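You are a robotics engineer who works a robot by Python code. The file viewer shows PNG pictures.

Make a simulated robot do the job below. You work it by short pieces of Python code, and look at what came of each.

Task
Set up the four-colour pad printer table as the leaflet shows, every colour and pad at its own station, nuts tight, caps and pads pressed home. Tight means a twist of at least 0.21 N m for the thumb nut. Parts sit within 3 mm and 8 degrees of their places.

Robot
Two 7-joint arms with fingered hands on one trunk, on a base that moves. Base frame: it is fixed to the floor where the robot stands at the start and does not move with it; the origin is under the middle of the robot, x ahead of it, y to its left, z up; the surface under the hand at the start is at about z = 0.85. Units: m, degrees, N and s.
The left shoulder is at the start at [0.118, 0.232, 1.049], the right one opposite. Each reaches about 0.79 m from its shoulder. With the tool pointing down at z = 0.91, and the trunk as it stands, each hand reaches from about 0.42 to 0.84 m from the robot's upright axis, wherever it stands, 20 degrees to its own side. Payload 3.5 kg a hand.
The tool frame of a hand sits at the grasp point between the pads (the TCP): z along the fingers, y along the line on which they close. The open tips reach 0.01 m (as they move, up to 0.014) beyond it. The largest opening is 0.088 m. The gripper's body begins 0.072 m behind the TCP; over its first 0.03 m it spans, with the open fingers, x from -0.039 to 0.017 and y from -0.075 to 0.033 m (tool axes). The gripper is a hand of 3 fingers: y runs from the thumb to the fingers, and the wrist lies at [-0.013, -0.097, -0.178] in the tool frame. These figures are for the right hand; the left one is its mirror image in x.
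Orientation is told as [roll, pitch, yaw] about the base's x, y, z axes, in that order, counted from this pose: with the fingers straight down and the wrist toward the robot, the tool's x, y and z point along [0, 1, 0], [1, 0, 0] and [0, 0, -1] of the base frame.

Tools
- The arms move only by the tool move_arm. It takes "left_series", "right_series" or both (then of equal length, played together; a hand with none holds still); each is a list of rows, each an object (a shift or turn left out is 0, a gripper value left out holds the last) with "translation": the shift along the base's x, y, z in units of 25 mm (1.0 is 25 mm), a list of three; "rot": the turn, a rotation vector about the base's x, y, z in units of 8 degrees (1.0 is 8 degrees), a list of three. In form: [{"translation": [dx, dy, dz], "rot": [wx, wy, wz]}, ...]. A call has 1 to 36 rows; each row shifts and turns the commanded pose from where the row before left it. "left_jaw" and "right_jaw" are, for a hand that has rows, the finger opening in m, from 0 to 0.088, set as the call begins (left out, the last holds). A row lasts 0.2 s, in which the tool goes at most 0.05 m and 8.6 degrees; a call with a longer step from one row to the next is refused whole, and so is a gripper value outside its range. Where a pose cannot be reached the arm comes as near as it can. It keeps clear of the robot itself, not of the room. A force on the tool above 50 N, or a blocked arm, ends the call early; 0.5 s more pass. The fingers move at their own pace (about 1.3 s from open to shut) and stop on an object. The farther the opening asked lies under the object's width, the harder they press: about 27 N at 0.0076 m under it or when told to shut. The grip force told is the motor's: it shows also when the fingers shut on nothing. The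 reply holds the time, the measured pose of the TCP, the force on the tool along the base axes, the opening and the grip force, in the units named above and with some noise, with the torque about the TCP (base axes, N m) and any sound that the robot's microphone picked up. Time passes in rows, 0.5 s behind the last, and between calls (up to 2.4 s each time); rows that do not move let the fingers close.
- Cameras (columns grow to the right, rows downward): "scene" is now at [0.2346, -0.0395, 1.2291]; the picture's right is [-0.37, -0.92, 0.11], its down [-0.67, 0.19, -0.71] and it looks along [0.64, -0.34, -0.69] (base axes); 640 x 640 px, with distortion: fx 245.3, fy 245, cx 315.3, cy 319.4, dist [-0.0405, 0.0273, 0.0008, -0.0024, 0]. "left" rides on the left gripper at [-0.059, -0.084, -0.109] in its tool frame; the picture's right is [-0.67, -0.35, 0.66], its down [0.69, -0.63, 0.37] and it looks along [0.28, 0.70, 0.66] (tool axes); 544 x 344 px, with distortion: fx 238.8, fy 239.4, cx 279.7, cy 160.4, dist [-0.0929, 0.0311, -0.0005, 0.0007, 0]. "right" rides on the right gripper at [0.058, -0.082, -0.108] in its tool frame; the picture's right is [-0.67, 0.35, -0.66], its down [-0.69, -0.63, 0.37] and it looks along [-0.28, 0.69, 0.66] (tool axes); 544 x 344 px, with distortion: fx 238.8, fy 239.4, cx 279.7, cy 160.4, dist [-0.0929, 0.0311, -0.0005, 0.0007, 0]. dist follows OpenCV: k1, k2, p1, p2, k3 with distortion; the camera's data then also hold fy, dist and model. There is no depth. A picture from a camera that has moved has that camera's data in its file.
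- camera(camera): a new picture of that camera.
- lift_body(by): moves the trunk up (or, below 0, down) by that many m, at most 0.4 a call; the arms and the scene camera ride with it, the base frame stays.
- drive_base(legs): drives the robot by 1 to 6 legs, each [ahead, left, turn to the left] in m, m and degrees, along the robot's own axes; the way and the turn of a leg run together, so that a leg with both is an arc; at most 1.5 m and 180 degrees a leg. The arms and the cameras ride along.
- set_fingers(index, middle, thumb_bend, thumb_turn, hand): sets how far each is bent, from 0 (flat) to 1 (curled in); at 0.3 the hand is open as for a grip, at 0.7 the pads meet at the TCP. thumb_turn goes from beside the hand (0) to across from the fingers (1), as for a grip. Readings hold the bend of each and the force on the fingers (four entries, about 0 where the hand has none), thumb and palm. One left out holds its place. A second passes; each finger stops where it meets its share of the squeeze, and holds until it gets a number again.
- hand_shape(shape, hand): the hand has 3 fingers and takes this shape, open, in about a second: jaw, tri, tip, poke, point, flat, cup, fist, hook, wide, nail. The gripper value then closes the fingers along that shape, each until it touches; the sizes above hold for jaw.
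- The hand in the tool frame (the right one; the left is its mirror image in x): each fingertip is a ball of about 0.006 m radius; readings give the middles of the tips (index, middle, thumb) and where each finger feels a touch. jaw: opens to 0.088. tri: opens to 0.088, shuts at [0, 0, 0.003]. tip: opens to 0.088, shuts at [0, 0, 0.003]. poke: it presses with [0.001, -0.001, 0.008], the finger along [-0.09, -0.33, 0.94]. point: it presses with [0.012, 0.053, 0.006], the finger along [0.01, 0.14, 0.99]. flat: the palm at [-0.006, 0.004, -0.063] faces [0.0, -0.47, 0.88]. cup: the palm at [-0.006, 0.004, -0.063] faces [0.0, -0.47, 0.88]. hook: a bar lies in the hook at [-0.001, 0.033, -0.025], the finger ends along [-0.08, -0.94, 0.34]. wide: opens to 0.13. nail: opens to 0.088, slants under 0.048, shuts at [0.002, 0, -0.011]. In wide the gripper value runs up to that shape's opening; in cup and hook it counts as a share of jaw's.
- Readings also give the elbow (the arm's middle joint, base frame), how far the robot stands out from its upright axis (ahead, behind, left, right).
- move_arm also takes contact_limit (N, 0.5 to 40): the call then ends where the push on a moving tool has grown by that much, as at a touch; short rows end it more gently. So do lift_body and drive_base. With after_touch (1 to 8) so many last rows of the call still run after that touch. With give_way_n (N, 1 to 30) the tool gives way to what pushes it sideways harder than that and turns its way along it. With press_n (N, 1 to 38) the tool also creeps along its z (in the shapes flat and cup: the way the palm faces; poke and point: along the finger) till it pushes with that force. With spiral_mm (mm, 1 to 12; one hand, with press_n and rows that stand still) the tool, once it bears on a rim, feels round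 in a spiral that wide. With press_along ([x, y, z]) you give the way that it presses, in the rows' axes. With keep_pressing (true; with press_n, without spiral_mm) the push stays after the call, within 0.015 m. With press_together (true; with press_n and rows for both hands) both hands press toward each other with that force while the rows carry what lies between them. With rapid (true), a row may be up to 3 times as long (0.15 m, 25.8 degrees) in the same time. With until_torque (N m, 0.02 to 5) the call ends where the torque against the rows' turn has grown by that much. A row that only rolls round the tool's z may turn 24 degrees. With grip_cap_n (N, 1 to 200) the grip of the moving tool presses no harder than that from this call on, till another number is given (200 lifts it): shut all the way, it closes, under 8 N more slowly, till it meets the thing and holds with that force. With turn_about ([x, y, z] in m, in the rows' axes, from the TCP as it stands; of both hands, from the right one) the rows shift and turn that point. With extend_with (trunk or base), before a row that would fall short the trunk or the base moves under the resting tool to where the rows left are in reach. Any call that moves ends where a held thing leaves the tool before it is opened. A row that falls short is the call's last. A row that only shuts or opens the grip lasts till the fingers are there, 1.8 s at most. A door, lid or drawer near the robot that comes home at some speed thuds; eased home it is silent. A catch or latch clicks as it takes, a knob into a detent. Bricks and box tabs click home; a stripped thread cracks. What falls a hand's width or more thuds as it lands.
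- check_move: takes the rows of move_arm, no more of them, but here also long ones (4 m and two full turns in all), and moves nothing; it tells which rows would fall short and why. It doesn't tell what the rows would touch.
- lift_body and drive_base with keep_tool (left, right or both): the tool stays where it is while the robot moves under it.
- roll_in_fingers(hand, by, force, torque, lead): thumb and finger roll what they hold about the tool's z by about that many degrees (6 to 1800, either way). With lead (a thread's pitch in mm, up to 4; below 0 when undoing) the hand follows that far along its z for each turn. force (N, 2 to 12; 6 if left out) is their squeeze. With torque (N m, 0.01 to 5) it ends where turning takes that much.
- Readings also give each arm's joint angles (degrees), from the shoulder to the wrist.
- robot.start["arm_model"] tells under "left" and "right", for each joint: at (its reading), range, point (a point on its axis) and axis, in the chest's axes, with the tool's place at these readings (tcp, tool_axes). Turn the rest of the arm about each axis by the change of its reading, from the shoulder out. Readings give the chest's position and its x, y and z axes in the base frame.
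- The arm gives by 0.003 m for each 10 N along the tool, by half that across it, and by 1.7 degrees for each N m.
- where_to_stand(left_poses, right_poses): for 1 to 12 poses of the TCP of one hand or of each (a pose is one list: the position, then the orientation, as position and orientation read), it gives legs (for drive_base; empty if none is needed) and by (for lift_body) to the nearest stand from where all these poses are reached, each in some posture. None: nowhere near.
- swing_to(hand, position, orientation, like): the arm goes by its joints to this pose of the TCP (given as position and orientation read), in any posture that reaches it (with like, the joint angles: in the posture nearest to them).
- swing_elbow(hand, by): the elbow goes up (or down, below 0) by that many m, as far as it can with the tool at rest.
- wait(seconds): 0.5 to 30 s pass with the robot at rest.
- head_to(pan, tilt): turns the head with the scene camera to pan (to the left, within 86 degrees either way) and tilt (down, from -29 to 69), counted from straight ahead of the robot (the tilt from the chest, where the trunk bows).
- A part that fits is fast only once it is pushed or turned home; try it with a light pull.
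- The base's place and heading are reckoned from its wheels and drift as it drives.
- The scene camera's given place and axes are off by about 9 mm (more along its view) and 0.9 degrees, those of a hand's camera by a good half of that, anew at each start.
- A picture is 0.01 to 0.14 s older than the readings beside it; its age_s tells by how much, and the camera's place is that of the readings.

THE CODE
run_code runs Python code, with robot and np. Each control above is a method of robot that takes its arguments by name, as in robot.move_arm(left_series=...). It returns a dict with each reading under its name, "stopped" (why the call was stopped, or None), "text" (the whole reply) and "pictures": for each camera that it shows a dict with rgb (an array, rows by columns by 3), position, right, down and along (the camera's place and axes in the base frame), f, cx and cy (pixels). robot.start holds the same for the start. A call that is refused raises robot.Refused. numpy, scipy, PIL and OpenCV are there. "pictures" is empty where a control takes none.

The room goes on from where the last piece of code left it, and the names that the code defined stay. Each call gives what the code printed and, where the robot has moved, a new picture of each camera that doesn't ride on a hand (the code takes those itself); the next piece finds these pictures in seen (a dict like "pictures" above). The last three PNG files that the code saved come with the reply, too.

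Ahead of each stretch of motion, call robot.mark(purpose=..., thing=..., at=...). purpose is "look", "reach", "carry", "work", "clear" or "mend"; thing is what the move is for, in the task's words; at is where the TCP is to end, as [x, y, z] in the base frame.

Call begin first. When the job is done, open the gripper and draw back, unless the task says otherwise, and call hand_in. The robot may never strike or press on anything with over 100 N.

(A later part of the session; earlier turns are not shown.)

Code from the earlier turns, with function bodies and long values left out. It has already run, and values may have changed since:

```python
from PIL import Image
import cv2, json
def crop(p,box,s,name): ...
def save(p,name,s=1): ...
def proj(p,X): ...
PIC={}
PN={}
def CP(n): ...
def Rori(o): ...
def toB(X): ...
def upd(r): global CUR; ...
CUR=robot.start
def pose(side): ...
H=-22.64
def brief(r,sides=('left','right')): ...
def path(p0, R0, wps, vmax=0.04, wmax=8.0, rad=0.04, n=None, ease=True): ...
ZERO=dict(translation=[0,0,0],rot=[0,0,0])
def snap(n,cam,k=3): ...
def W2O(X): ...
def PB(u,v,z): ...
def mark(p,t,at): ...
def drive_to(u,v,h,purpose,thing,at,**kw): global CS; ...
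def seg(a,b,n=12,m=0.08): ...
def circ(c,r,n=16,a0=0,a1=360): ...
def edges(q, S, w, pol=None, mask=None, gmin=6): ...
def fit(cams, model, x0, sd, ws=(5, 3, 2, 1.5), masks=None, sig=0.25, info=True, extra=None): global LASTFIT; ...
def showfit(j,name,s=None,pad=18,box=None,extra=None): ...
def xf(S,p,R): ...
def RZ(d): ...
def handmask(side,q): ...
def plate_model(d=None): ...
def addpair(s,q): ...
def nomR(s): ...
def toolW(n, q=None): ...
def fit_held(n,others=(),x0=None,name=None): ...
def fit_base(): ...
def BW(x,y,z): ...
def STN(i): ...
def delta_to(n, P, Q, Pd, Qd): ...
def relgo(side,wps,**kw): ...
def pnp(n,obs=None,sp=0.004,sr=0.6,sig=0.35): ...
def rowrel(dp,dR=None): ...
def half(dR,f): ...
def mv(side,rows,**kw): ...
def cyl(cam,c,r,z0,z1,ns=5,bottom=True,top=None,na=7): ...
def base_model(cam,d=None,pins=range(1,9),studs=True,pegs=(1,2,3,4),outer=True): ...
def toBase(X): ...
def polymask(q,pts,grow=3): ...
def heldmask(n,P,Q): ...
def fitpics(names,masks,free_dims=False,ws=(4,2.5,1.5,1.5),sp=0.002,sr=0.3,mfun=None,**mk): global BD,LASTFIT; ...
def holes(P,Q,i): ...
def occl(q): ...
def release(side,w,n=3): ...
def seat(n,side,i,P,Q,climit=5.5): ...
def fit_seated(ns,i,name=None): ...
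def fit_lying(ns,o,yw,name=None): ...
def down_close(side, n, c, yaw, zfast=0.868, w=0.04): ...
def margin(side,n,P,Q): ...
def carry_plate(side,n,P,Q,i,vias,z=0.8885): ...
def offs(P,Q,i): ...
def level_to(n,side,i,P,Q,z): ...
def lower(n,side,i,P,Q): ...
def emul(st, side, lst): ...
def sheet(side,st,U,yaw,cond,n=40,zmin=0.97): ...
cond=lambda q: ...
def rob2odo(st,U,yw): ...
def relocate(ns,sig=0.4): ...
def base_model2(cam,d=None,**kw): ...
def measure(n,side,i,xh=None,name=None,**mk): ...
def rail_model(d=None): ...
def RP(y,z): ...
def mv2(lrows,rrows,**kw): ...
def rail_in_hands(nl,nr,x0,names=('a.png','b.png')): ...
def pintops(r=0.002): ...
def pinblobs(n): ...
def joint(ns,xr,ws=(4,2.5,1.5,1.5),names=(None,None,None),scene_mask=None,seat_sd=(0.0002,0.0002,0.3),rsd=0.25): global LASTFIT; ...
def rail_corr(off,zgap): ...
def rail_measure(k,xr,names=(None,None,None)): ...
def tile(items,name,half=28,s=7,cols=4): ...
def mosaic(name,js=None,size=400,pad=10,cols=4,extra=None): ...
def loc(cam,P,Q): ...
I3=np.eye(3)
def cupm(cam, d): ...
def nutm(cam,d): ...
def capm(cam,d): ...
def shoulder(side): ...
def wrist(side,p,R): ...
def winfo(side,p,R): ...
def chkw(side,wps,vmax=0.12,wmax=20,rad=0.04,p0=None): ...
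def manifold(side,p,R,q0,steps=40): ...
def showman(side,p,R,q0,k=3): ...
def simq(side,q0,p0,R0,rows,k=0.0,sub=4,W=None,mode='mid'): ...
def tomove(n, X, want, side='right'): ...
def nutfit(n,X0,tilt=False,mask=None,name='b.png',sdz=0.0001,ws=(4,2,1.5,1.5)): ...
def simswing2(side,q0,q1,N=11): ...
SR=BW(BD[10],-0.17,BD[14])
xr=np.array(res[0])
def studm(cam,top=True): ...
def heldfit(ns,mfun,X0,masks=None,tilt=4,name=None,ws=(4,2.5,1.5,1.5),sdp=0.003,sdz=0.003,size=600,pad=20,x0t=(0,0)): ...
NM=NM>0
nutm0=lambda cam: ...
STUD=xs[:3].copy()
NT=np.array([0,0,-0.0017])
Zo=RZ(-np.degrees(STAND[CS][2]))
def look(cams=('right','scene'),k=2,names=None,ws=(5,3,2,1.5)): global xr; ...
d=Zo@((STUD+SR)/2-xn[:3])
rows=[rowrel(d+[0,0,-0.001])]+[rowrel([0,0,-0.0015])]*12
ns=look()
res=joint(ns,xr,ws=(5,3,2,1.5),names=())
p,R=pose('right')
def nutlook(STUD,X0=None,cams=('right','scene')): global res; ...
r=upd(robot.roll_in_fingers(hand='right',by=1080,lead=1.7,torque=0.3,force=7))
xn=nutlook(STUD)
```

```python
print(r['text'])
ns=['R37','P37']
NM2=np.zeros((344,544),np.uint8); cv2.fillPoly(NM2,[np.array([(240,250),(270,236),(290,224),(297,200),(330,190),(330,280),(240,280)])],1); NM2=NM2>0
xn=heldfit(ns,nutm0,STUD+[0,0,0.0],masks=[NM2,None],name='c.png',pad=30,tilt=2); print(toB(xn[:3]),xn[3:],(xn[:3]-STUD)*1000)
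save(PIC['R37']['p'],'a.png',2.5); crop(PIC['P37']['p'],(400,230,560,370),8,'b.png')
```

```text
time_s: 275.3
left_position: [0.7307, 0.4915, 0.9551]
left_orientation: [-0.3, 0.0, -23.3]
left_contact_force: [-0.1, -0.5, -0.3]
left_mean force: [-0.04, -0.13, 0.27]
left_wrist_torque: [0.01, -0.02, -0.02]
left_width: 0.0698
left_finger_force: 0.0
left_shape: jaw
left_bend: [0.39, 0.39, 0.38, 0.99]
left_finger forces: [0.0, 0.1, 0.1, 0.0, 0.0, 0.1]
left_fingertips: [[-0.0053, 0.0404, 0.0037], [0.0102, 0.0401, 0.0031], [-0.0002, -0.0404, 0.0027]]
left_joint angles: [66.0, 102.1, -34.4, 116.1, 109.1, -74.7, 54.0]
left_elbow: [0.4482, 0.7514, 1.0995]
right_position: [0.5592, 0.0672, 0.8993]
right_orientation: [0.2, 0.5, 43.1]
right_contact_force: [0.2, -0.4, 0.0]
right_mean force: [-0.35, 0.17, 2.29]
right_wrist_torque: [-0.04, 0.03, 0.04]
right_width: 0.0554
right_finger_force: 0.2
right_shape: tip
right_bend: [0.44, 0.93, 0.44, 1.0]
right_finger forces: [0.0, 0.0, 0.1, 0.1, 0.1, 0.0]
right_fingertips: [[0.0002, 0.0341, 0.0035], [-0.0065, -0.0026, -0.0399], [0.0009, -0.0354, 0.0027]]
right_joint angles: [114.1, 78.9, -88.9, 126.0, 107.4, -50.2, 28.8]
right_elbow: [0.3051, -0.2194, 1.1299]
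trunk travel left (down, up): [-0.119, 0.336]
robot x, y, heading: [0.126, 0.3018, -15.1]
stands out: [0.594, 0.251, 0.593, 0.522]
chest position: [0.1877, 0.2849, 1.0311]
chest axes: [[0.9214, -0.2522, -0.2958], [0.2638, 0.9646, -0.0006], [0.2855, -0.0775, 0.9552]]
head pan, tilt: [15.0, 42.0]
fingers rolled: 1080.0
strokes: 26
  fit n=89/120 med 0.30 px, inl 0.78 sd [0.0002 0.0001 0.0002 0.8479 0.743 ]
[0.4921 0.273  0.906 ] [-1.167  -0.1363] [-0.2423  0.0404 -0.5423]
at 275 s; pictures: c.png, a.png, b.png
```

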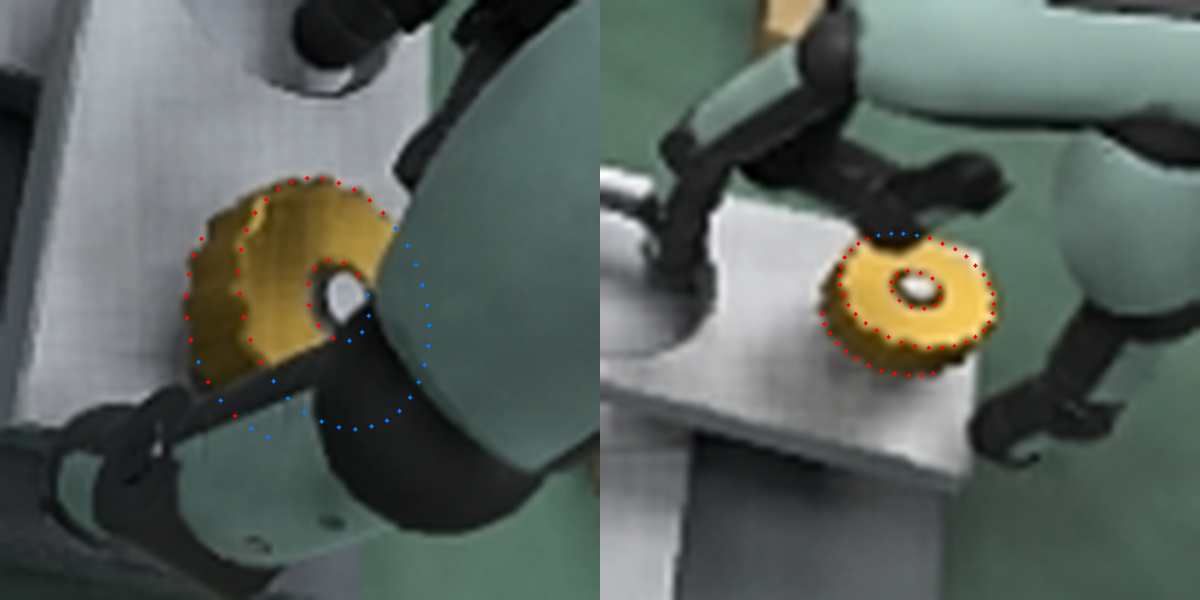

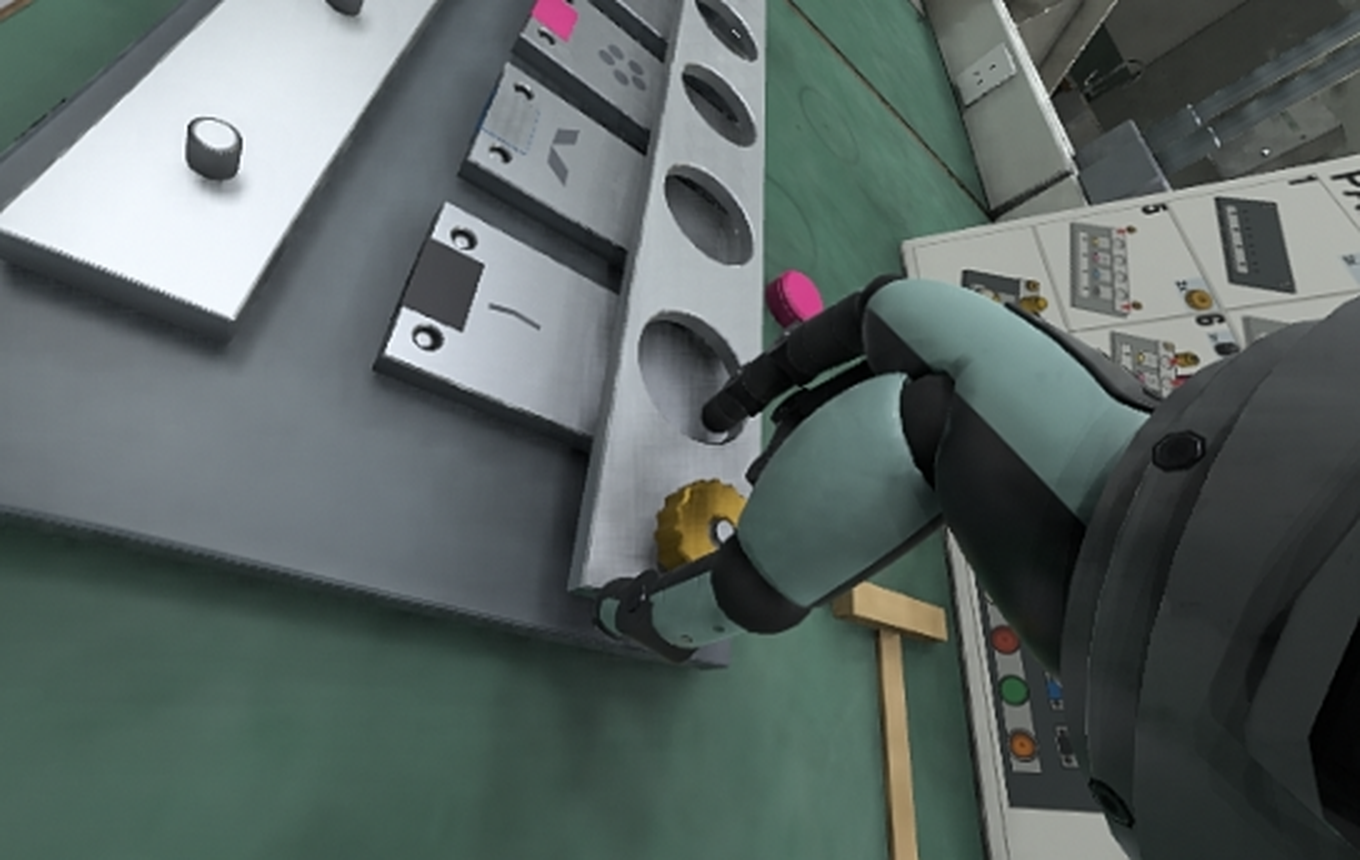

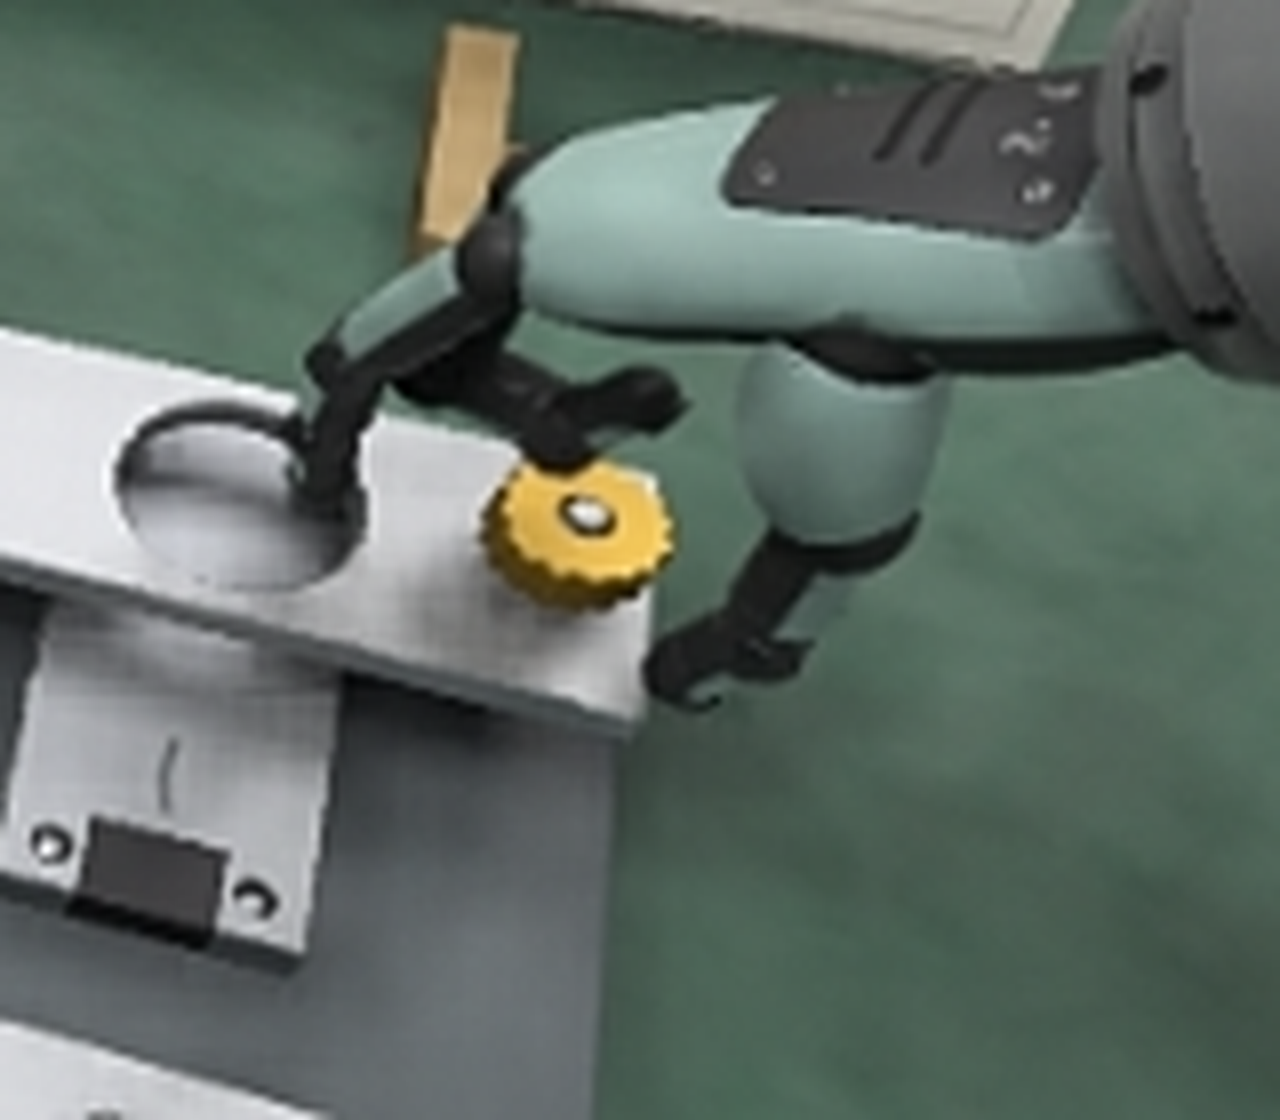

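```python
NUTR=xn[:3].copy()
d=tomove('R37',NUTR,[0,-0.0003,-0.002]); print(d)
p,R=pose('right'); mark('mend','thumb nut',p+d)
Rt=Rori([0,0,CUR['right_orientation'][2]])
rows=path(p,R,[(p+[0,0,d[2]],None),(p+d,Rt)],vmax=0.006,rad=0.003)+[ZERO]
r=mv('right',rows,right_jaw=0.04)
xn=nutlook(STUD,NUTR); print(r['right_fingertips'])
```

```text
[ 0.0031 -0.0135  0.0057]
t 276.6 stopped: None
R pos [0.5619, 0.0546, 0.9062] B [0.4976 0.2667 0.9062] ori [-0.1, 0.3, 43.1] F [1.1, 0.1, -0.6] T [-0.01, 0.02, 0.02] w 0.0397 grip 0.1
   q [113.6, 80.8, -88.1, 125.0, 110.2, -50.7, 24.9] elbow [0.2973, -0.2199, 1.1291] ff [0.1, 0.0, 0.0, 0.0, 0.0, 0.1]
  >> right joints allow a turn about the tool's z of: [150.0, -70.0]
R38 corr [ 0.9   0.06 -0.01] [ 0.05  0.21 -0.03] n 534 med 0.22
P38 corr [ 0.58  0.81 -1.63] [-0.13  0.01 -0.23] n 429 med 0.13
plates [[0.27, 0.04, -0.91], [0.06, -0.35, -1.21], [0.2, -0.03, 1.38], [0.23, -0.34, 1.01]]
rail [0.4923 0.4431 0.8906] [-0.01  0.05 -0.15]
hole mouths off stud tops (L,R) mm [[0.67, -0.23, -21.8], [-0.31, -0.23, -21.76]]
  fit n=99/120 med 0.38 px, inl 0.73 sd [0.0002 0.0001 0.0002 0.8547 0.6451]
tool [0.4919 0.2737 0.9043] nut [0.4918 0.2734 0.9064] [-3.5835 -0.3283] in tool [-0.0001 -0.0003 -0.0021] off stud [-0.3543  0.514  -0.1801]
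[[0.0, 0.0252, 0.0027], [-0.0066, -0.0031, -0.0389], [-0.0004, -0.027, 0.0025]]
at 277 s; pictures: scene, c.png
```

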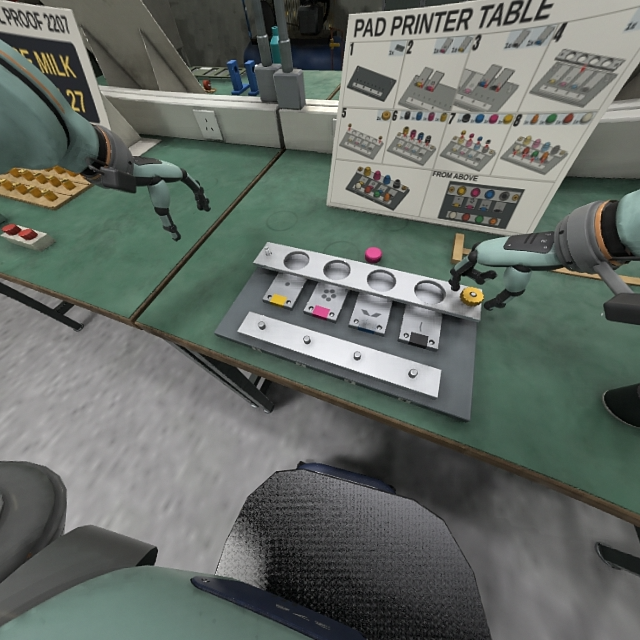

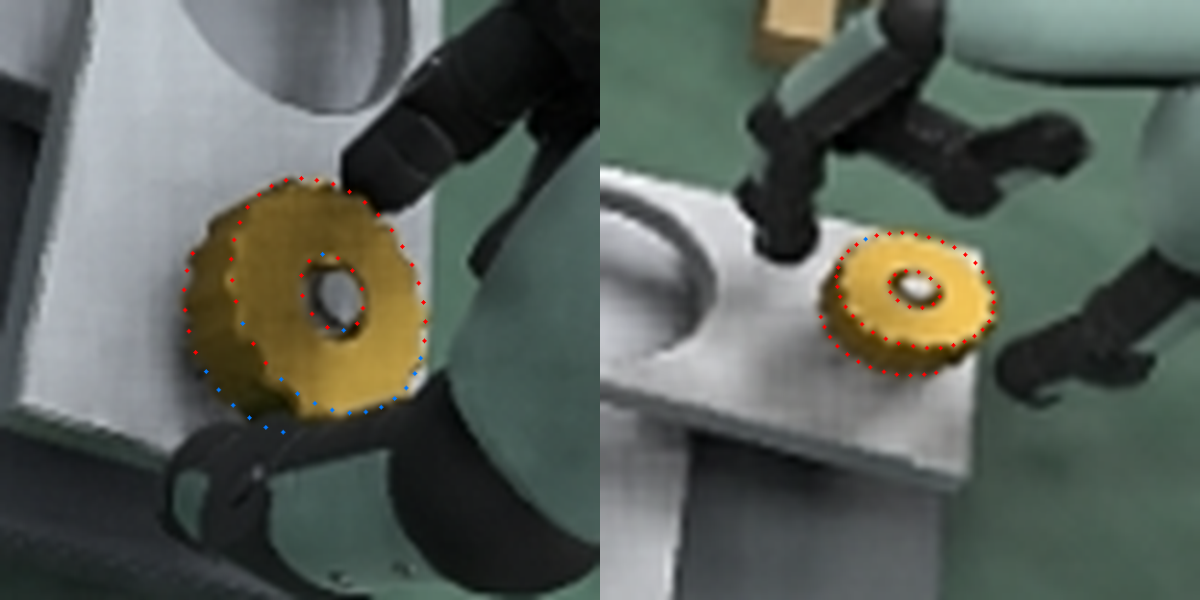

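```python
p,R=pose('right'); mark('work','thumb nut',p)
r=mv('right',[ZERO],right_jaw=0.0,grip_cap_n=200); print(r['right_fingertips'],r['right_touch'])
def torq(side='right',n=8):
    T=[];F=[]
    for i in range(n):
        q=robot.camera(camera=side)
        if side+'_wrist_torque' not in q: print(q['text'][:300]); return
        T.append(q[side+'_wrist_torque']); F.append(q[side+'_contact_force'])
    print('torque',np.mean(T,0).round(3),'+-',(np.std(T,0)/np.sqrt(n)).round(3),'force',np.mean(F,0).round(2)); return np.mean(T,0)
T0=torq()
snap('R39','right',2)
r=mv('right',[dict(rot=[0,0,-2.5/8])]*12,until_torque=0.32); print(r['right_fingertips'],r['right_touch'])
T1=torq(); snap('R40','right',2)
a=[np.array(Image.fromarray(PIC[n]['p']['rgb']).crop((225,150,325,250)).resize((700,700),Image.LANCZOS)) for n in('R39','R40')]; Image.fromarray(np.hstack(a)).save('c.png')
```

```text
t 278.1 stopped: None
R pos [0.5618, 0.0544, 0.906] B [0.4976 0.2665 0.906 ] ori [-0.1, 0.3, 43.1] F [-0.1, 1.4, -0.5] T [0.02, -0.01, 0.02] w 0.0234 grip 27.2
   q [113.6, 80.8, -88.1, 125.0, 110.2, -50.7, 25.0] elbow [0.2973, -0.2199, 1.1291] ff [24.5, 0.0, 0.0, 0.1, 24.8, 0.0]
  >> right joints allow a turn about the tool's z of: [150.0, -70.0]
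[[0.0005, 0.0175, 0.0032], [-0.0069, -0.0025, -0.044], [0.0, -0.0183, 0.002]] [[-0.0002, 0.0134, 0.003], None, [-0.0006, -0.0145, 0.0013]]
taken
t 282.1 stopped: None
R pos [0.562, 0.0545, 0.9063] B [0.4977 0.2666 0.9063] ori [0.2, 0.2, 13.5] F [-0.9, -0.9, 0.2] T [0.01, 0.01, 0.25] w 0.0212 grip 27.0
   q [119.4, 78.2, -92.0, 132.7, 89.2, -63.8, 79.1] elbow [0.3085, -0.2116, 1.1451] ff [26.5, 0.0, 0.1, 0.0, 27.8, 0.0]
  >> right joints allow a turn about the tool's z of: [120.0, -100.0]
[[0.0, 0.0158, 0.003], [-0.0074, -0.0024, -0.0502], [-0.0016, -0.0194, 0.0019]] [[0.0003, 0.0137, 0.0034], None, [-0.0008, -0.0165, 0.0017]]
taken
at 282 s; pictures: scene, c.png
```

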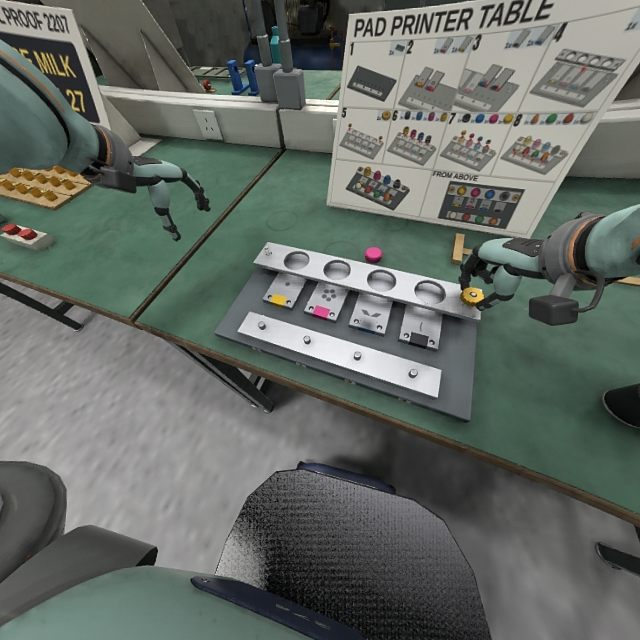

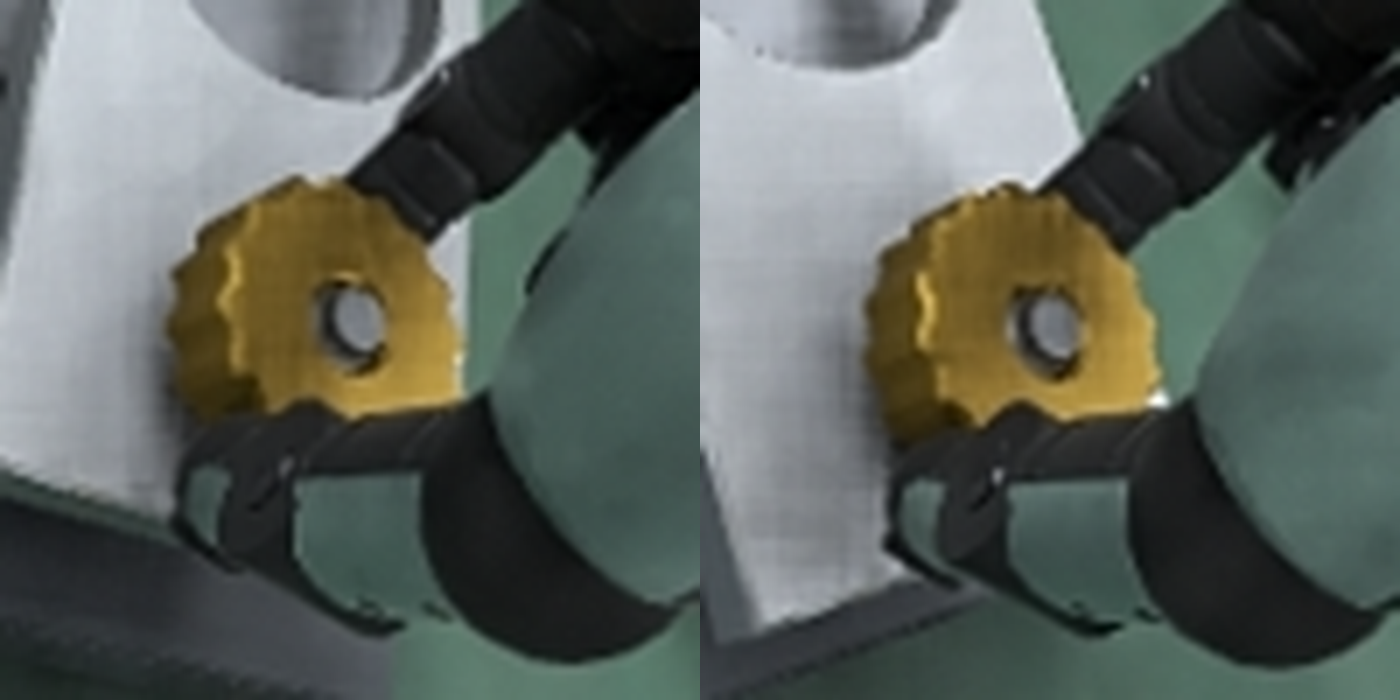

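```python
r=mv('right',[dict(rot=[0,0,-2.5/8])]*8,until_torque=0.1); print(r['right_fingertips'],r['right_touch'])
snap('R41','right',2); snap('P41','scene',3)
def knurl(n,X,plot=False):
    q=CP(n); a=np.radians(np.arange(0,360,1.)); out=[]
    img=q['rgb'].astype(np.float32); yel=img[...,0]-img[...,2]
    for rr in (0.0135,0.014,0.0145):
        uv=proj(q,X+np.c_[rr*np.cos(a),rr*np.sin(a),0*a]).astype(np.float32); out.append(cv2.remap(yel,uv[None,:,0],uv[None,:,1],cv2.INTER_CUBIC)[0])
    return np.mean(out,0)
def topview(n,X,half=0.022,s=500):
    q=CP(n); g=np.linspace(-half,half,s); U,V=np.meshgrid(g,g); P_=X+np.c_[-V.ravel(),-U.ravel(),0*U.ravel()]@RZ(H).T
    uv=proj(q,P_).reshape(s,s,2).astype(np.float32); return cv2.remap(q['rgb'],uv[...,0],uv[...,1],cv2.INTER_CUBIC)
Image.fromarray(np.hstack([topview(n,NUTR) for n in('R39','R40','R41')])).save('c.png')
```

```text
t 284.0 stopped: None
R pos [0.562, 0.0496, 0.9064] B [0.4996 0.2621 0.9064] ori [0.1, -0.1, -6.6] F [-3.5, -11.2, 0.0] T [-0.04, 0.0, 0.12] w 0.0203 grip 27.1
   q [124.3, 72.9, -96.6, 134.4, 88.3, -78.7, 110.4] elbow [0.3287, -0.1919, 1.1622] ff [20.1, 0.1, 0.1, 0.0, 24.5, 0.0]
  >> right joints allow a turn about the tool's z of: [100.0, -120.0]
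[[-0.0002, 0.0159, 0.0021], [-0.0074, -0.0024, -0.0502], [-0.0001, -0.018, 0.0017]] [[0.0014, 0.0129, 0.0022], None, [0.0007, -0.0143, 0.0013]]
at 284 s; pictures: scene, c.png
```

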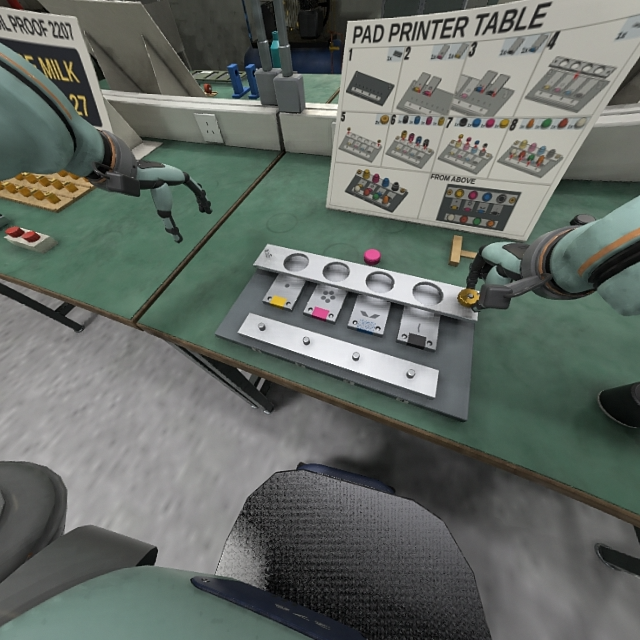

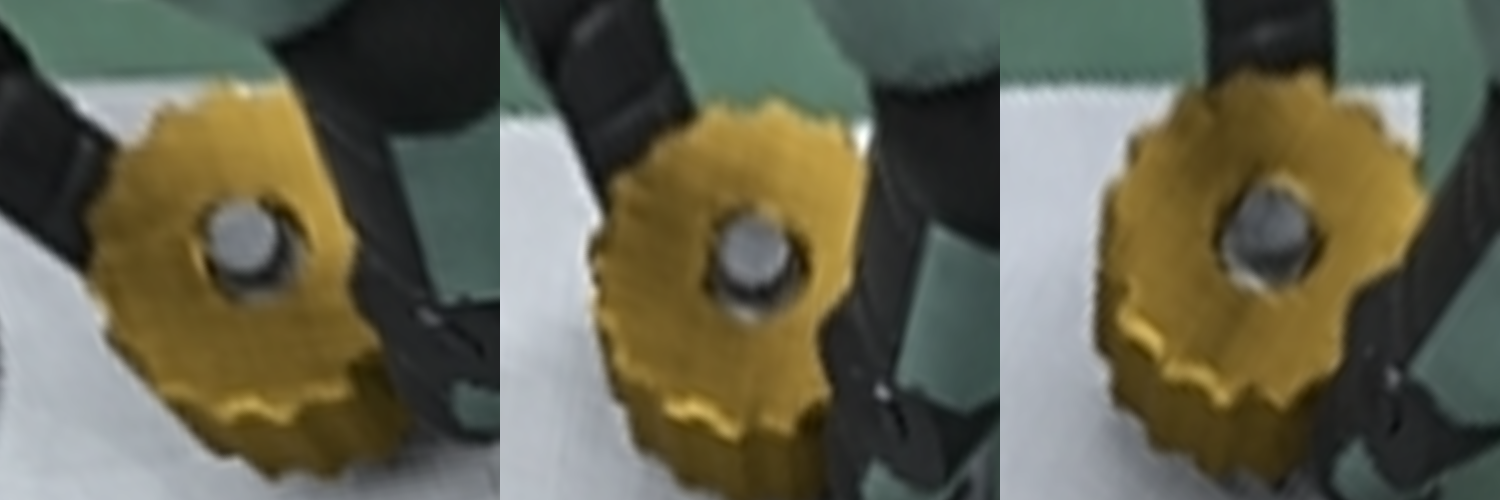

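```python
p,R=pose('right'); mark('mend','thumb nut',W2O(NUTR)+[0,0,0.02])
rows=[ZERO]*2+path(p,R,[(p+[0,0,0.012],None),(p+[0,0,0.022],RZ(45)@R)],vmax=0.012,wmax=8,rad=0.004)
r=mv('right',rows,right_jaw=0.045)
r=upd(robot.hand_shape(shape='tri',hand='right')); brief(r,['right']); print(r['right_fingertips'])
ns=look(); res=joint(ns,xr,ws=(5,3,2,1.5),names=())
xn=heldfit(ns,nutm0,NUTR,name='c.png',pad=30,tilt=1); p,R=toolW(ns[0]); print(toB(xn[:3]),xn[3:],'in tool',(xn[:3]-p)@R)
```

```text
t 287.9 stopped: None
R pos [0.5626, 0.0548, 0.9274] B [0.4982 0.2671 0.9274] ori [0.2, -0.1, 38.2] F [0.1, 1.2, 0.2] T [0.03, 0.04, 0.01] w 0.0448 grip 0.1
   q [114.5, 81.4, -85.6, 125.5, 109.6, -54.1, 32.9] elbow [0.2908, -0.2216, 1.1374] ff [0.0, 0.0, 0.1, 0.1, 0.0, 0.0]
  >> right joints allow a turn about the tool's z of: [140.0, -70.0]
t 288.8 stopped: None
R pos [0.5625, 0.0548, 0.9274] B [0.4981 0.2671 0.9274] ori [0.2, -0.2, 38.1] F [0.2, 0.1, 0.0] T [0.04, 0.01, 0.0] w 0.0817 grip 0.1
   q [114.5, 81.4, -85.6, 125.5, 109.6, -54.1, 33.0] elbow [0.2908, -0.2216, 1.1374] ff [0.0, 0.0, 0.1, 0.0, 0.1, 0.0]
[[0.007, 0.0489, 0.0034], [-0.007, 0.0451, 0.0042], [0.0001, -0.0504, 0.0012]]
R39 corr [-0.22  0.36 -0.57] [-0.15  0.26 -0.05] n 603 med 0.18
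P39 corr [ 1.08  1.62 -1.26] [-0.22  0.11 -0.29] n 429 med 0.13
plates [[0.05, -0.08, -0.75], [-0.02, -0.46, -1.16], [0.15, -0.03, 1.28], [0.21, -0.48, 0.97]]
rail [0.4922 0.4429 0.8906] [-0.08  0.22 -0.16]
hole mouths off stud tops (L,R) mm [[0.67, -0.42, -22.06], [-0.42, -0.41, -21.6]]
  fit n=116/120 med 0.28 px, inl 0.72 sd [0.0001 0.0001 0.0002 0.5607 0.5214]
[0.4922 0.273  0.9061] [-0.4741 -0.3301] in tool [-0.    -0.001  0.021]
at 289 s; pictures: scene, c.png
```

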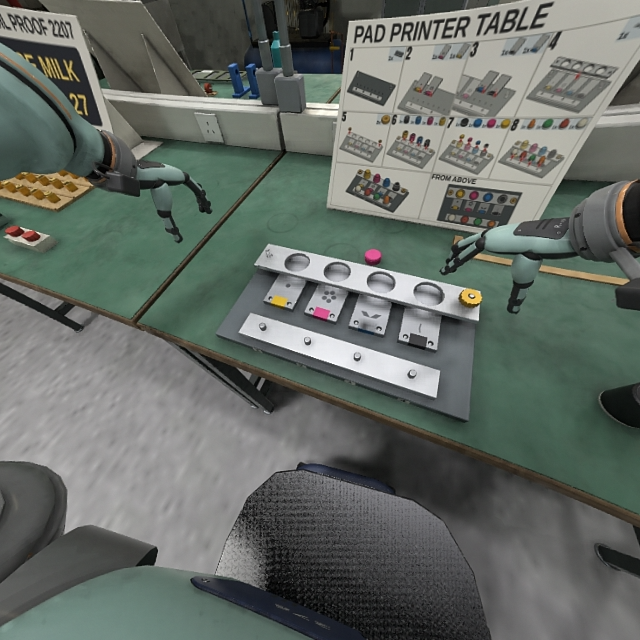

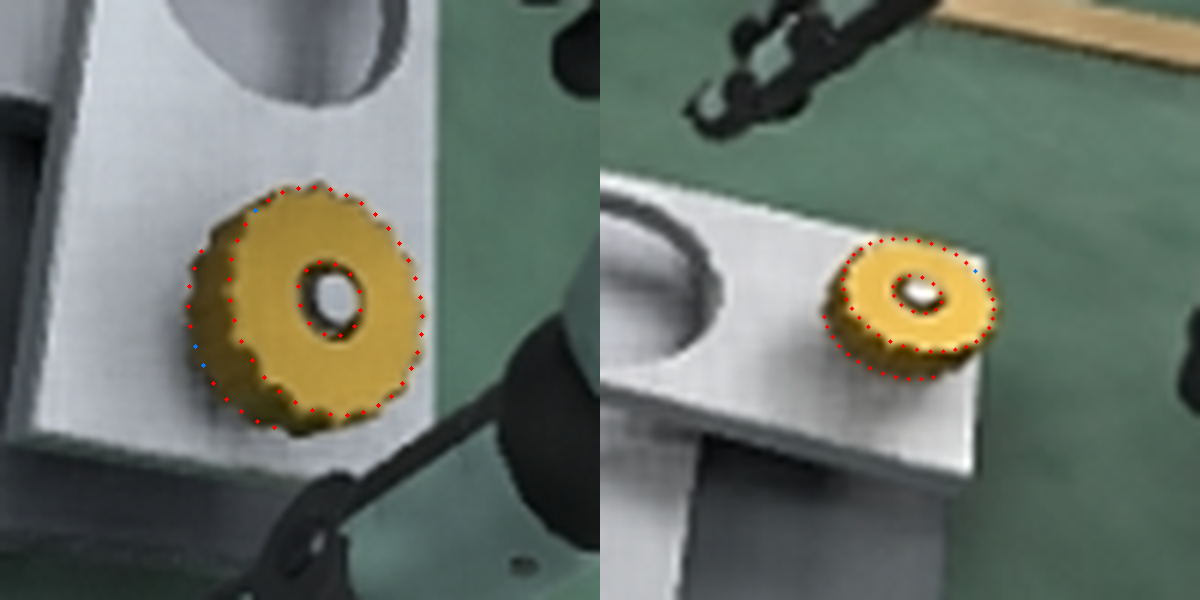

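```python
NUTR=xn[:3].copy(); d=tomove(ns[0],NUTR,[0,-0.0003,-0.0012]); p,R=pose('right'); mark('work','thumb nut',p+d)
r=mv('right',path(p,R,[(p+d,None)],vmax=0.008),right_jaw=0.04)
r=mv('right',[ZERO],right_jaw=0.0); print(r['right_fingertips'],r['right_touch'])
snap('K0','right',2)
r=mv('right',[dict(rot=[0,0,-2.5/8])]*8,until_torque=0.3); print(r['right_fingertips'],r['right_touch'])
snap('K1','right',2)
Image.fromarray(np.hstack([topview(n,NUTR) for n in(ns[0],'K0','K1')])).save('c.png')
```

```text
t 290.1 stopped: None
R pos [0.5631, 0.0556, 0.905] B [0.4983 0.2681 0.905 ] ori [0.2, -0.2, 38.1] F [0.4, -0.2, 0.4] T [-0.02, 0.01, -0.04] w 0.0384 grip 0.1
   q [111.5, 80.4, -87.8, 126.2, 103.4, -50.4, 34.0] elbow [0.296, -0.2208, 1.1372] ff [0.0, 0.1, 0.0, 0.0, 0.0, 0.0]
  >> right joints allow a turn about the tool's z of: [140.0, -80.0]
t 291.5 stopped: None
R pos [0.5627, 0.0554, 0.9052] B [0.498  0.2677 0.9052] ori [0.2, -0.2, 38.1] F [-0.2, -0.5, 0.0] T [0.01, 0.01, 0.01] w 0.0207 grip 18.5
   q [111.6, 80.5, -87.7, 126.4, 103.3, -50.4, 34.1] elbow [0.2972, -0.2224, 1.1333] ff [8.2, 9.2, 0.0, 0.0, 17.9, 0.1]
  >> right joints allow a turn about the tool's z of: [140.0, -80.0]
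[[0.0078, 0.017, 0.0028], [-0.0081, 0.0166, 0.0023], [0.0001, -0.0178, 0.0015]] [[0.0063, 0.0139, 0.0023], [-0.0049, 0.0127, 0.0035], [0.0001, -0.0146, 0.002]]
t 293.5 stopped: None
R pos [0.5622, 0.0545, 0.9056] B [0.4979 0.2667 0.9056] ori [0.1, -0.3, 18.6] F [-0.7, 1.1, 0.2] T [0.04, 0.0, 0.2] w 0.0177 grip 26.8
   q [115.0, 78.9, -90.0, 131.8, 88.6, -60.0, 70.8] elbow [0.2995, -0.2163, 1.1426] ff [14.2, 11.0, 0.1, 0.0, 25.8, 0.1]
  >> right joints allow a turn about the tool's z of: [120.0, -100.0]
[[0.0081, 0.0168, 0.0034], [-0.0088, 0.0156, 0.0025], [-0.004, -0.0178, 0.0021]] [[0.0071, 0.0133, 0.0033], [-0.0071, 0.0123, 0.0029], [-0.0037, -0.0139, 0.0016]]
at 294 s; pictures: scene, c.png
```

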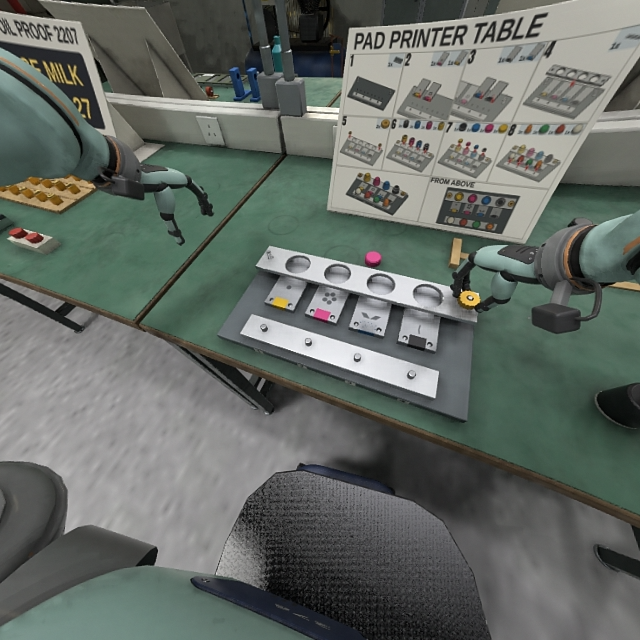

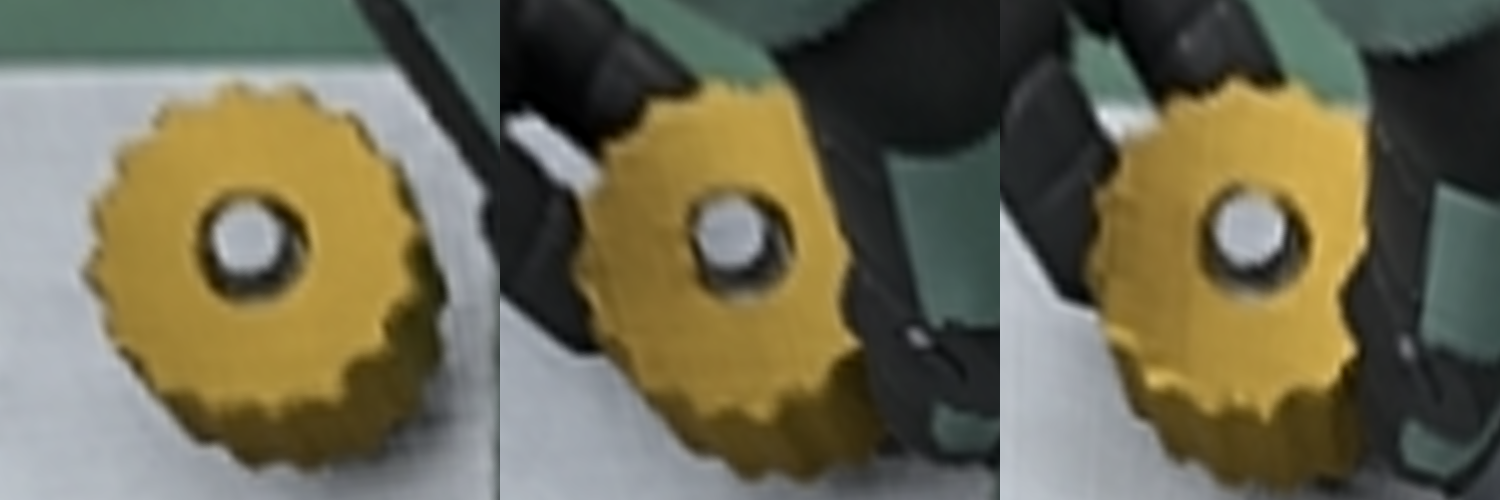

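```python
r=mv('right',[dict(rot=[0,0,-3/8])]*4,until_torque=0.14); print(r['right_fingertips'],r['right_touch'])
snap('K2','right',2)
Image.fromarray(np.hstack([topview(n,NUTR) for n in('K0','K1','K2')])).save('c.png')
```

```text
t 294.8 stopped: None
R pos [0.5635, 0.0524, 0.9053] B [0.4999 0.2653 0.9053] ori [0.1, -0.3, 6.7] F [0.8, -9.0, 0.2] T [-0.02, -0.01, 0.18] w 0.0171 grip 26.6
   q [117.3, 76.7, -91.3, 133.6, 86.0, -69.1, 90.3] elbow [0.3109, -0.2063, 1.1495] ff [15.1, 9.0, 0.0, 0.1, 26.8, 0.1]
  >> right joints allow a turn about the tool's z of: [110.0, -110.0]
[[0.0063, 0.0175, 0.0024], [-0.0083, 0.0116, 0.0023], [-0.0027, -0.0169, 0.0022]] [[0.0065, 0.0142, 0.0028], [-0.0062, 0.0097, 0.0016], [-0.0013, -0.0142, 0.0014]]
at 295 s; pictures: scene, c.png
```

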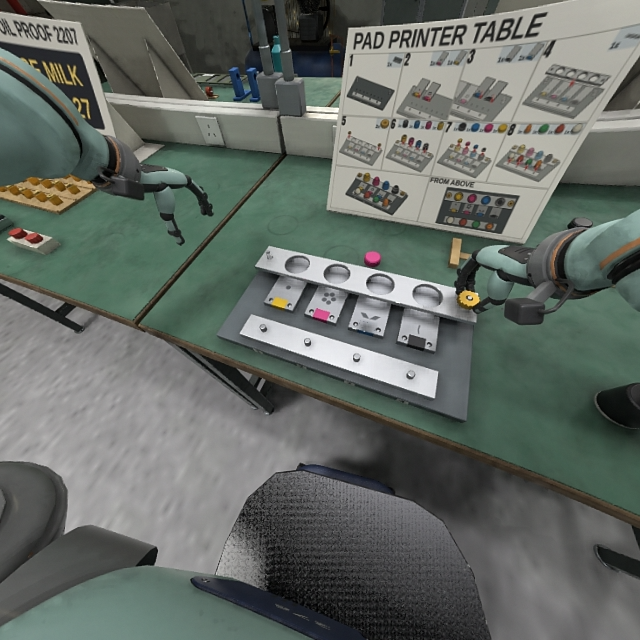

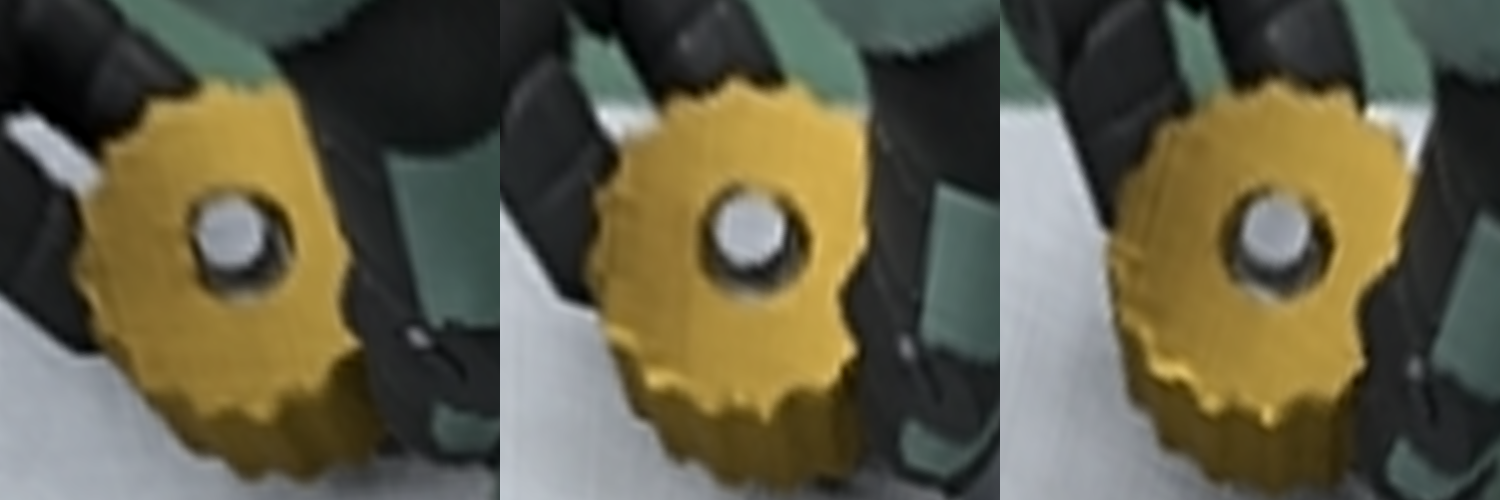

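```python
def knurlphase(n,X,N=None,show=False):
    q=CP(n); img=q['rgb'].astype(np.float32)
    # centre from the dark ring round the stud, then the outline radius against the angle
    x=fit([q],lambda x:xf(np.vstack([circ((0,0,0),0.0047,24)]),np.r_[x,X[2]],I3),X[:2],[.003,.003],ws=(3,2,1.5),info=False); Xc=np.r_[x,X[2]]
    a=np.radians(np.arange(0,360,1.)); rr=np.arange(0.011,0.018,0.0001)
    Pn=Xc+np.stack([np.outer(np.cos(a),rr),np.outer(np.sin(a),rr),np.zeros((360,len(rr)))],-1)
    uv=proj(q,Pn.reshape(-1,3)).reshape(360,-1,2).astype(np.float32); pol=cv2.remap(q['rgb'],uv[...,0],uv[...,1],cv2.INTER_CUBIC)
    return pol.transpose(1,0,2)[::-1],Xc
out=[]
for n in ['R35','R36','R37','R38','R40','R41','R39','K0','K1','K2']:
    X=NUTR+[0,0,{'R35':0.005,'R36':0.0033}.get(n,0)]
    pol,Xc=knurlphase(n,X); im=cv2.resize(np.ascontiguousarray(pol),(1440,110),interpolation=cv2.INTER_CUBIC)
    for k in range(0,360,20): cv2.line(im,(k*4,100),(k*4,110),(255,0,0),1)
    cv2.putText(im,n,(5,15),0,0.5,(255,0,0),1); out.append(im)
Image.fromarray(np.vstack(out)).save('c.png')
```

```text
at 295 s; pictures: c.png
```

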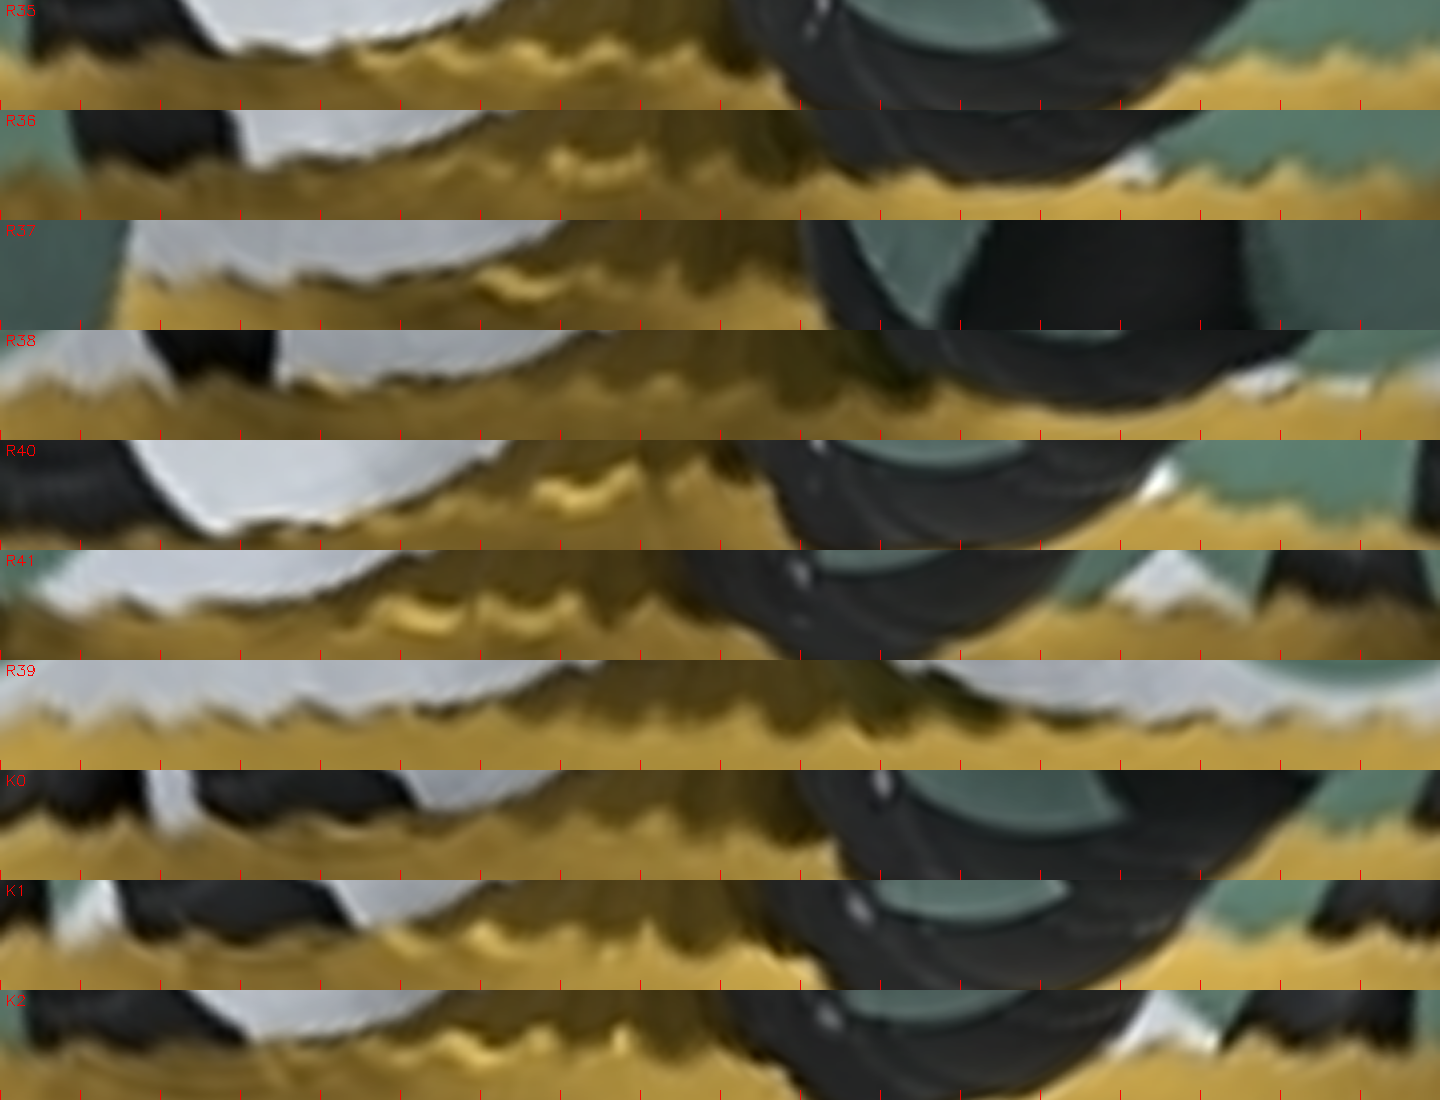

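```python
import io,contextlib
def quiet(f,*a,**k):
    with contextlib.redirect_stdout(io.StringIO()): return f(*a,**k)
snap('PK2','scene',4); PN['PK2']=PN['P39'].copy(); PN['P41']=PN['P39'].copy()
for n,m in [('R40','P41'),('R41','P41'),('K0','PK2'),('K1','PK2'),('K2','PK2')]:
    quiet(joint,[n,m],xr,ws=(6,4,2.5,1.5,1.5),names=()); print(n,(PN[n][:3]*1000).round(1),np.degrees(PN[n][3:]).round(2))
def polar(n,X):
    q=CP(n); a=np.radians(np.arange(0,360,1.)); rr=np.arange(0.011,0.018,0.0001)
    Pn=X+np.stack([np.outer(np.cos(a),rr),np.outer(np.sin(a),rr),np.zeros((360,len(rr)))],-1)
    uv=proj(q,Pn.reshape(-1,3)).reshape(360,-1,2).astype(np.float32); return cv2.remap(q['rgb'],uv[...,0],uv[...,1],cv2.INTER_CUBIC).transpose(1,0,2)[::-1]
def polars(ns,X,name='c.png'):
    out=[]
    for n in ns:
        im=cv2.resize(np.ascontiguousarray(polar(n,X)),(1440,110),interpolation=cv2.INTER_CUBIC)
        for k in range(16): cv2.line(im,(k*90+33,85),(k*90+33,110),(255,0,0),1)
        cv2.putText(im,n,(5,15),0,0.5,(255,0,0),1); out.append(im)
    Image.fromarray(np.vstack(out)).save(name)
polars(['R37','R38','R40','R41','R39','K0','K1','K2','P38','P41','P39','PK2'],NUTR)
```

```text
R40 [ 0.7 -1.3 -0. ] [-0.05  0.01  0.82]
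R41 [ 0.5  0.9 -1.7] [0.2  0.01 0.08]
K0 [ 0.  -1.1 -0.3] [ 0.14  0.2  -0.13]
K1 [-0.1  0.2 -0.7] [0.08 0.04 0.02]
K2 [ 1.3  1.7 -1.1] [ 0.2   0.02 -0.03]
at 295 s; pictures: c.png
```

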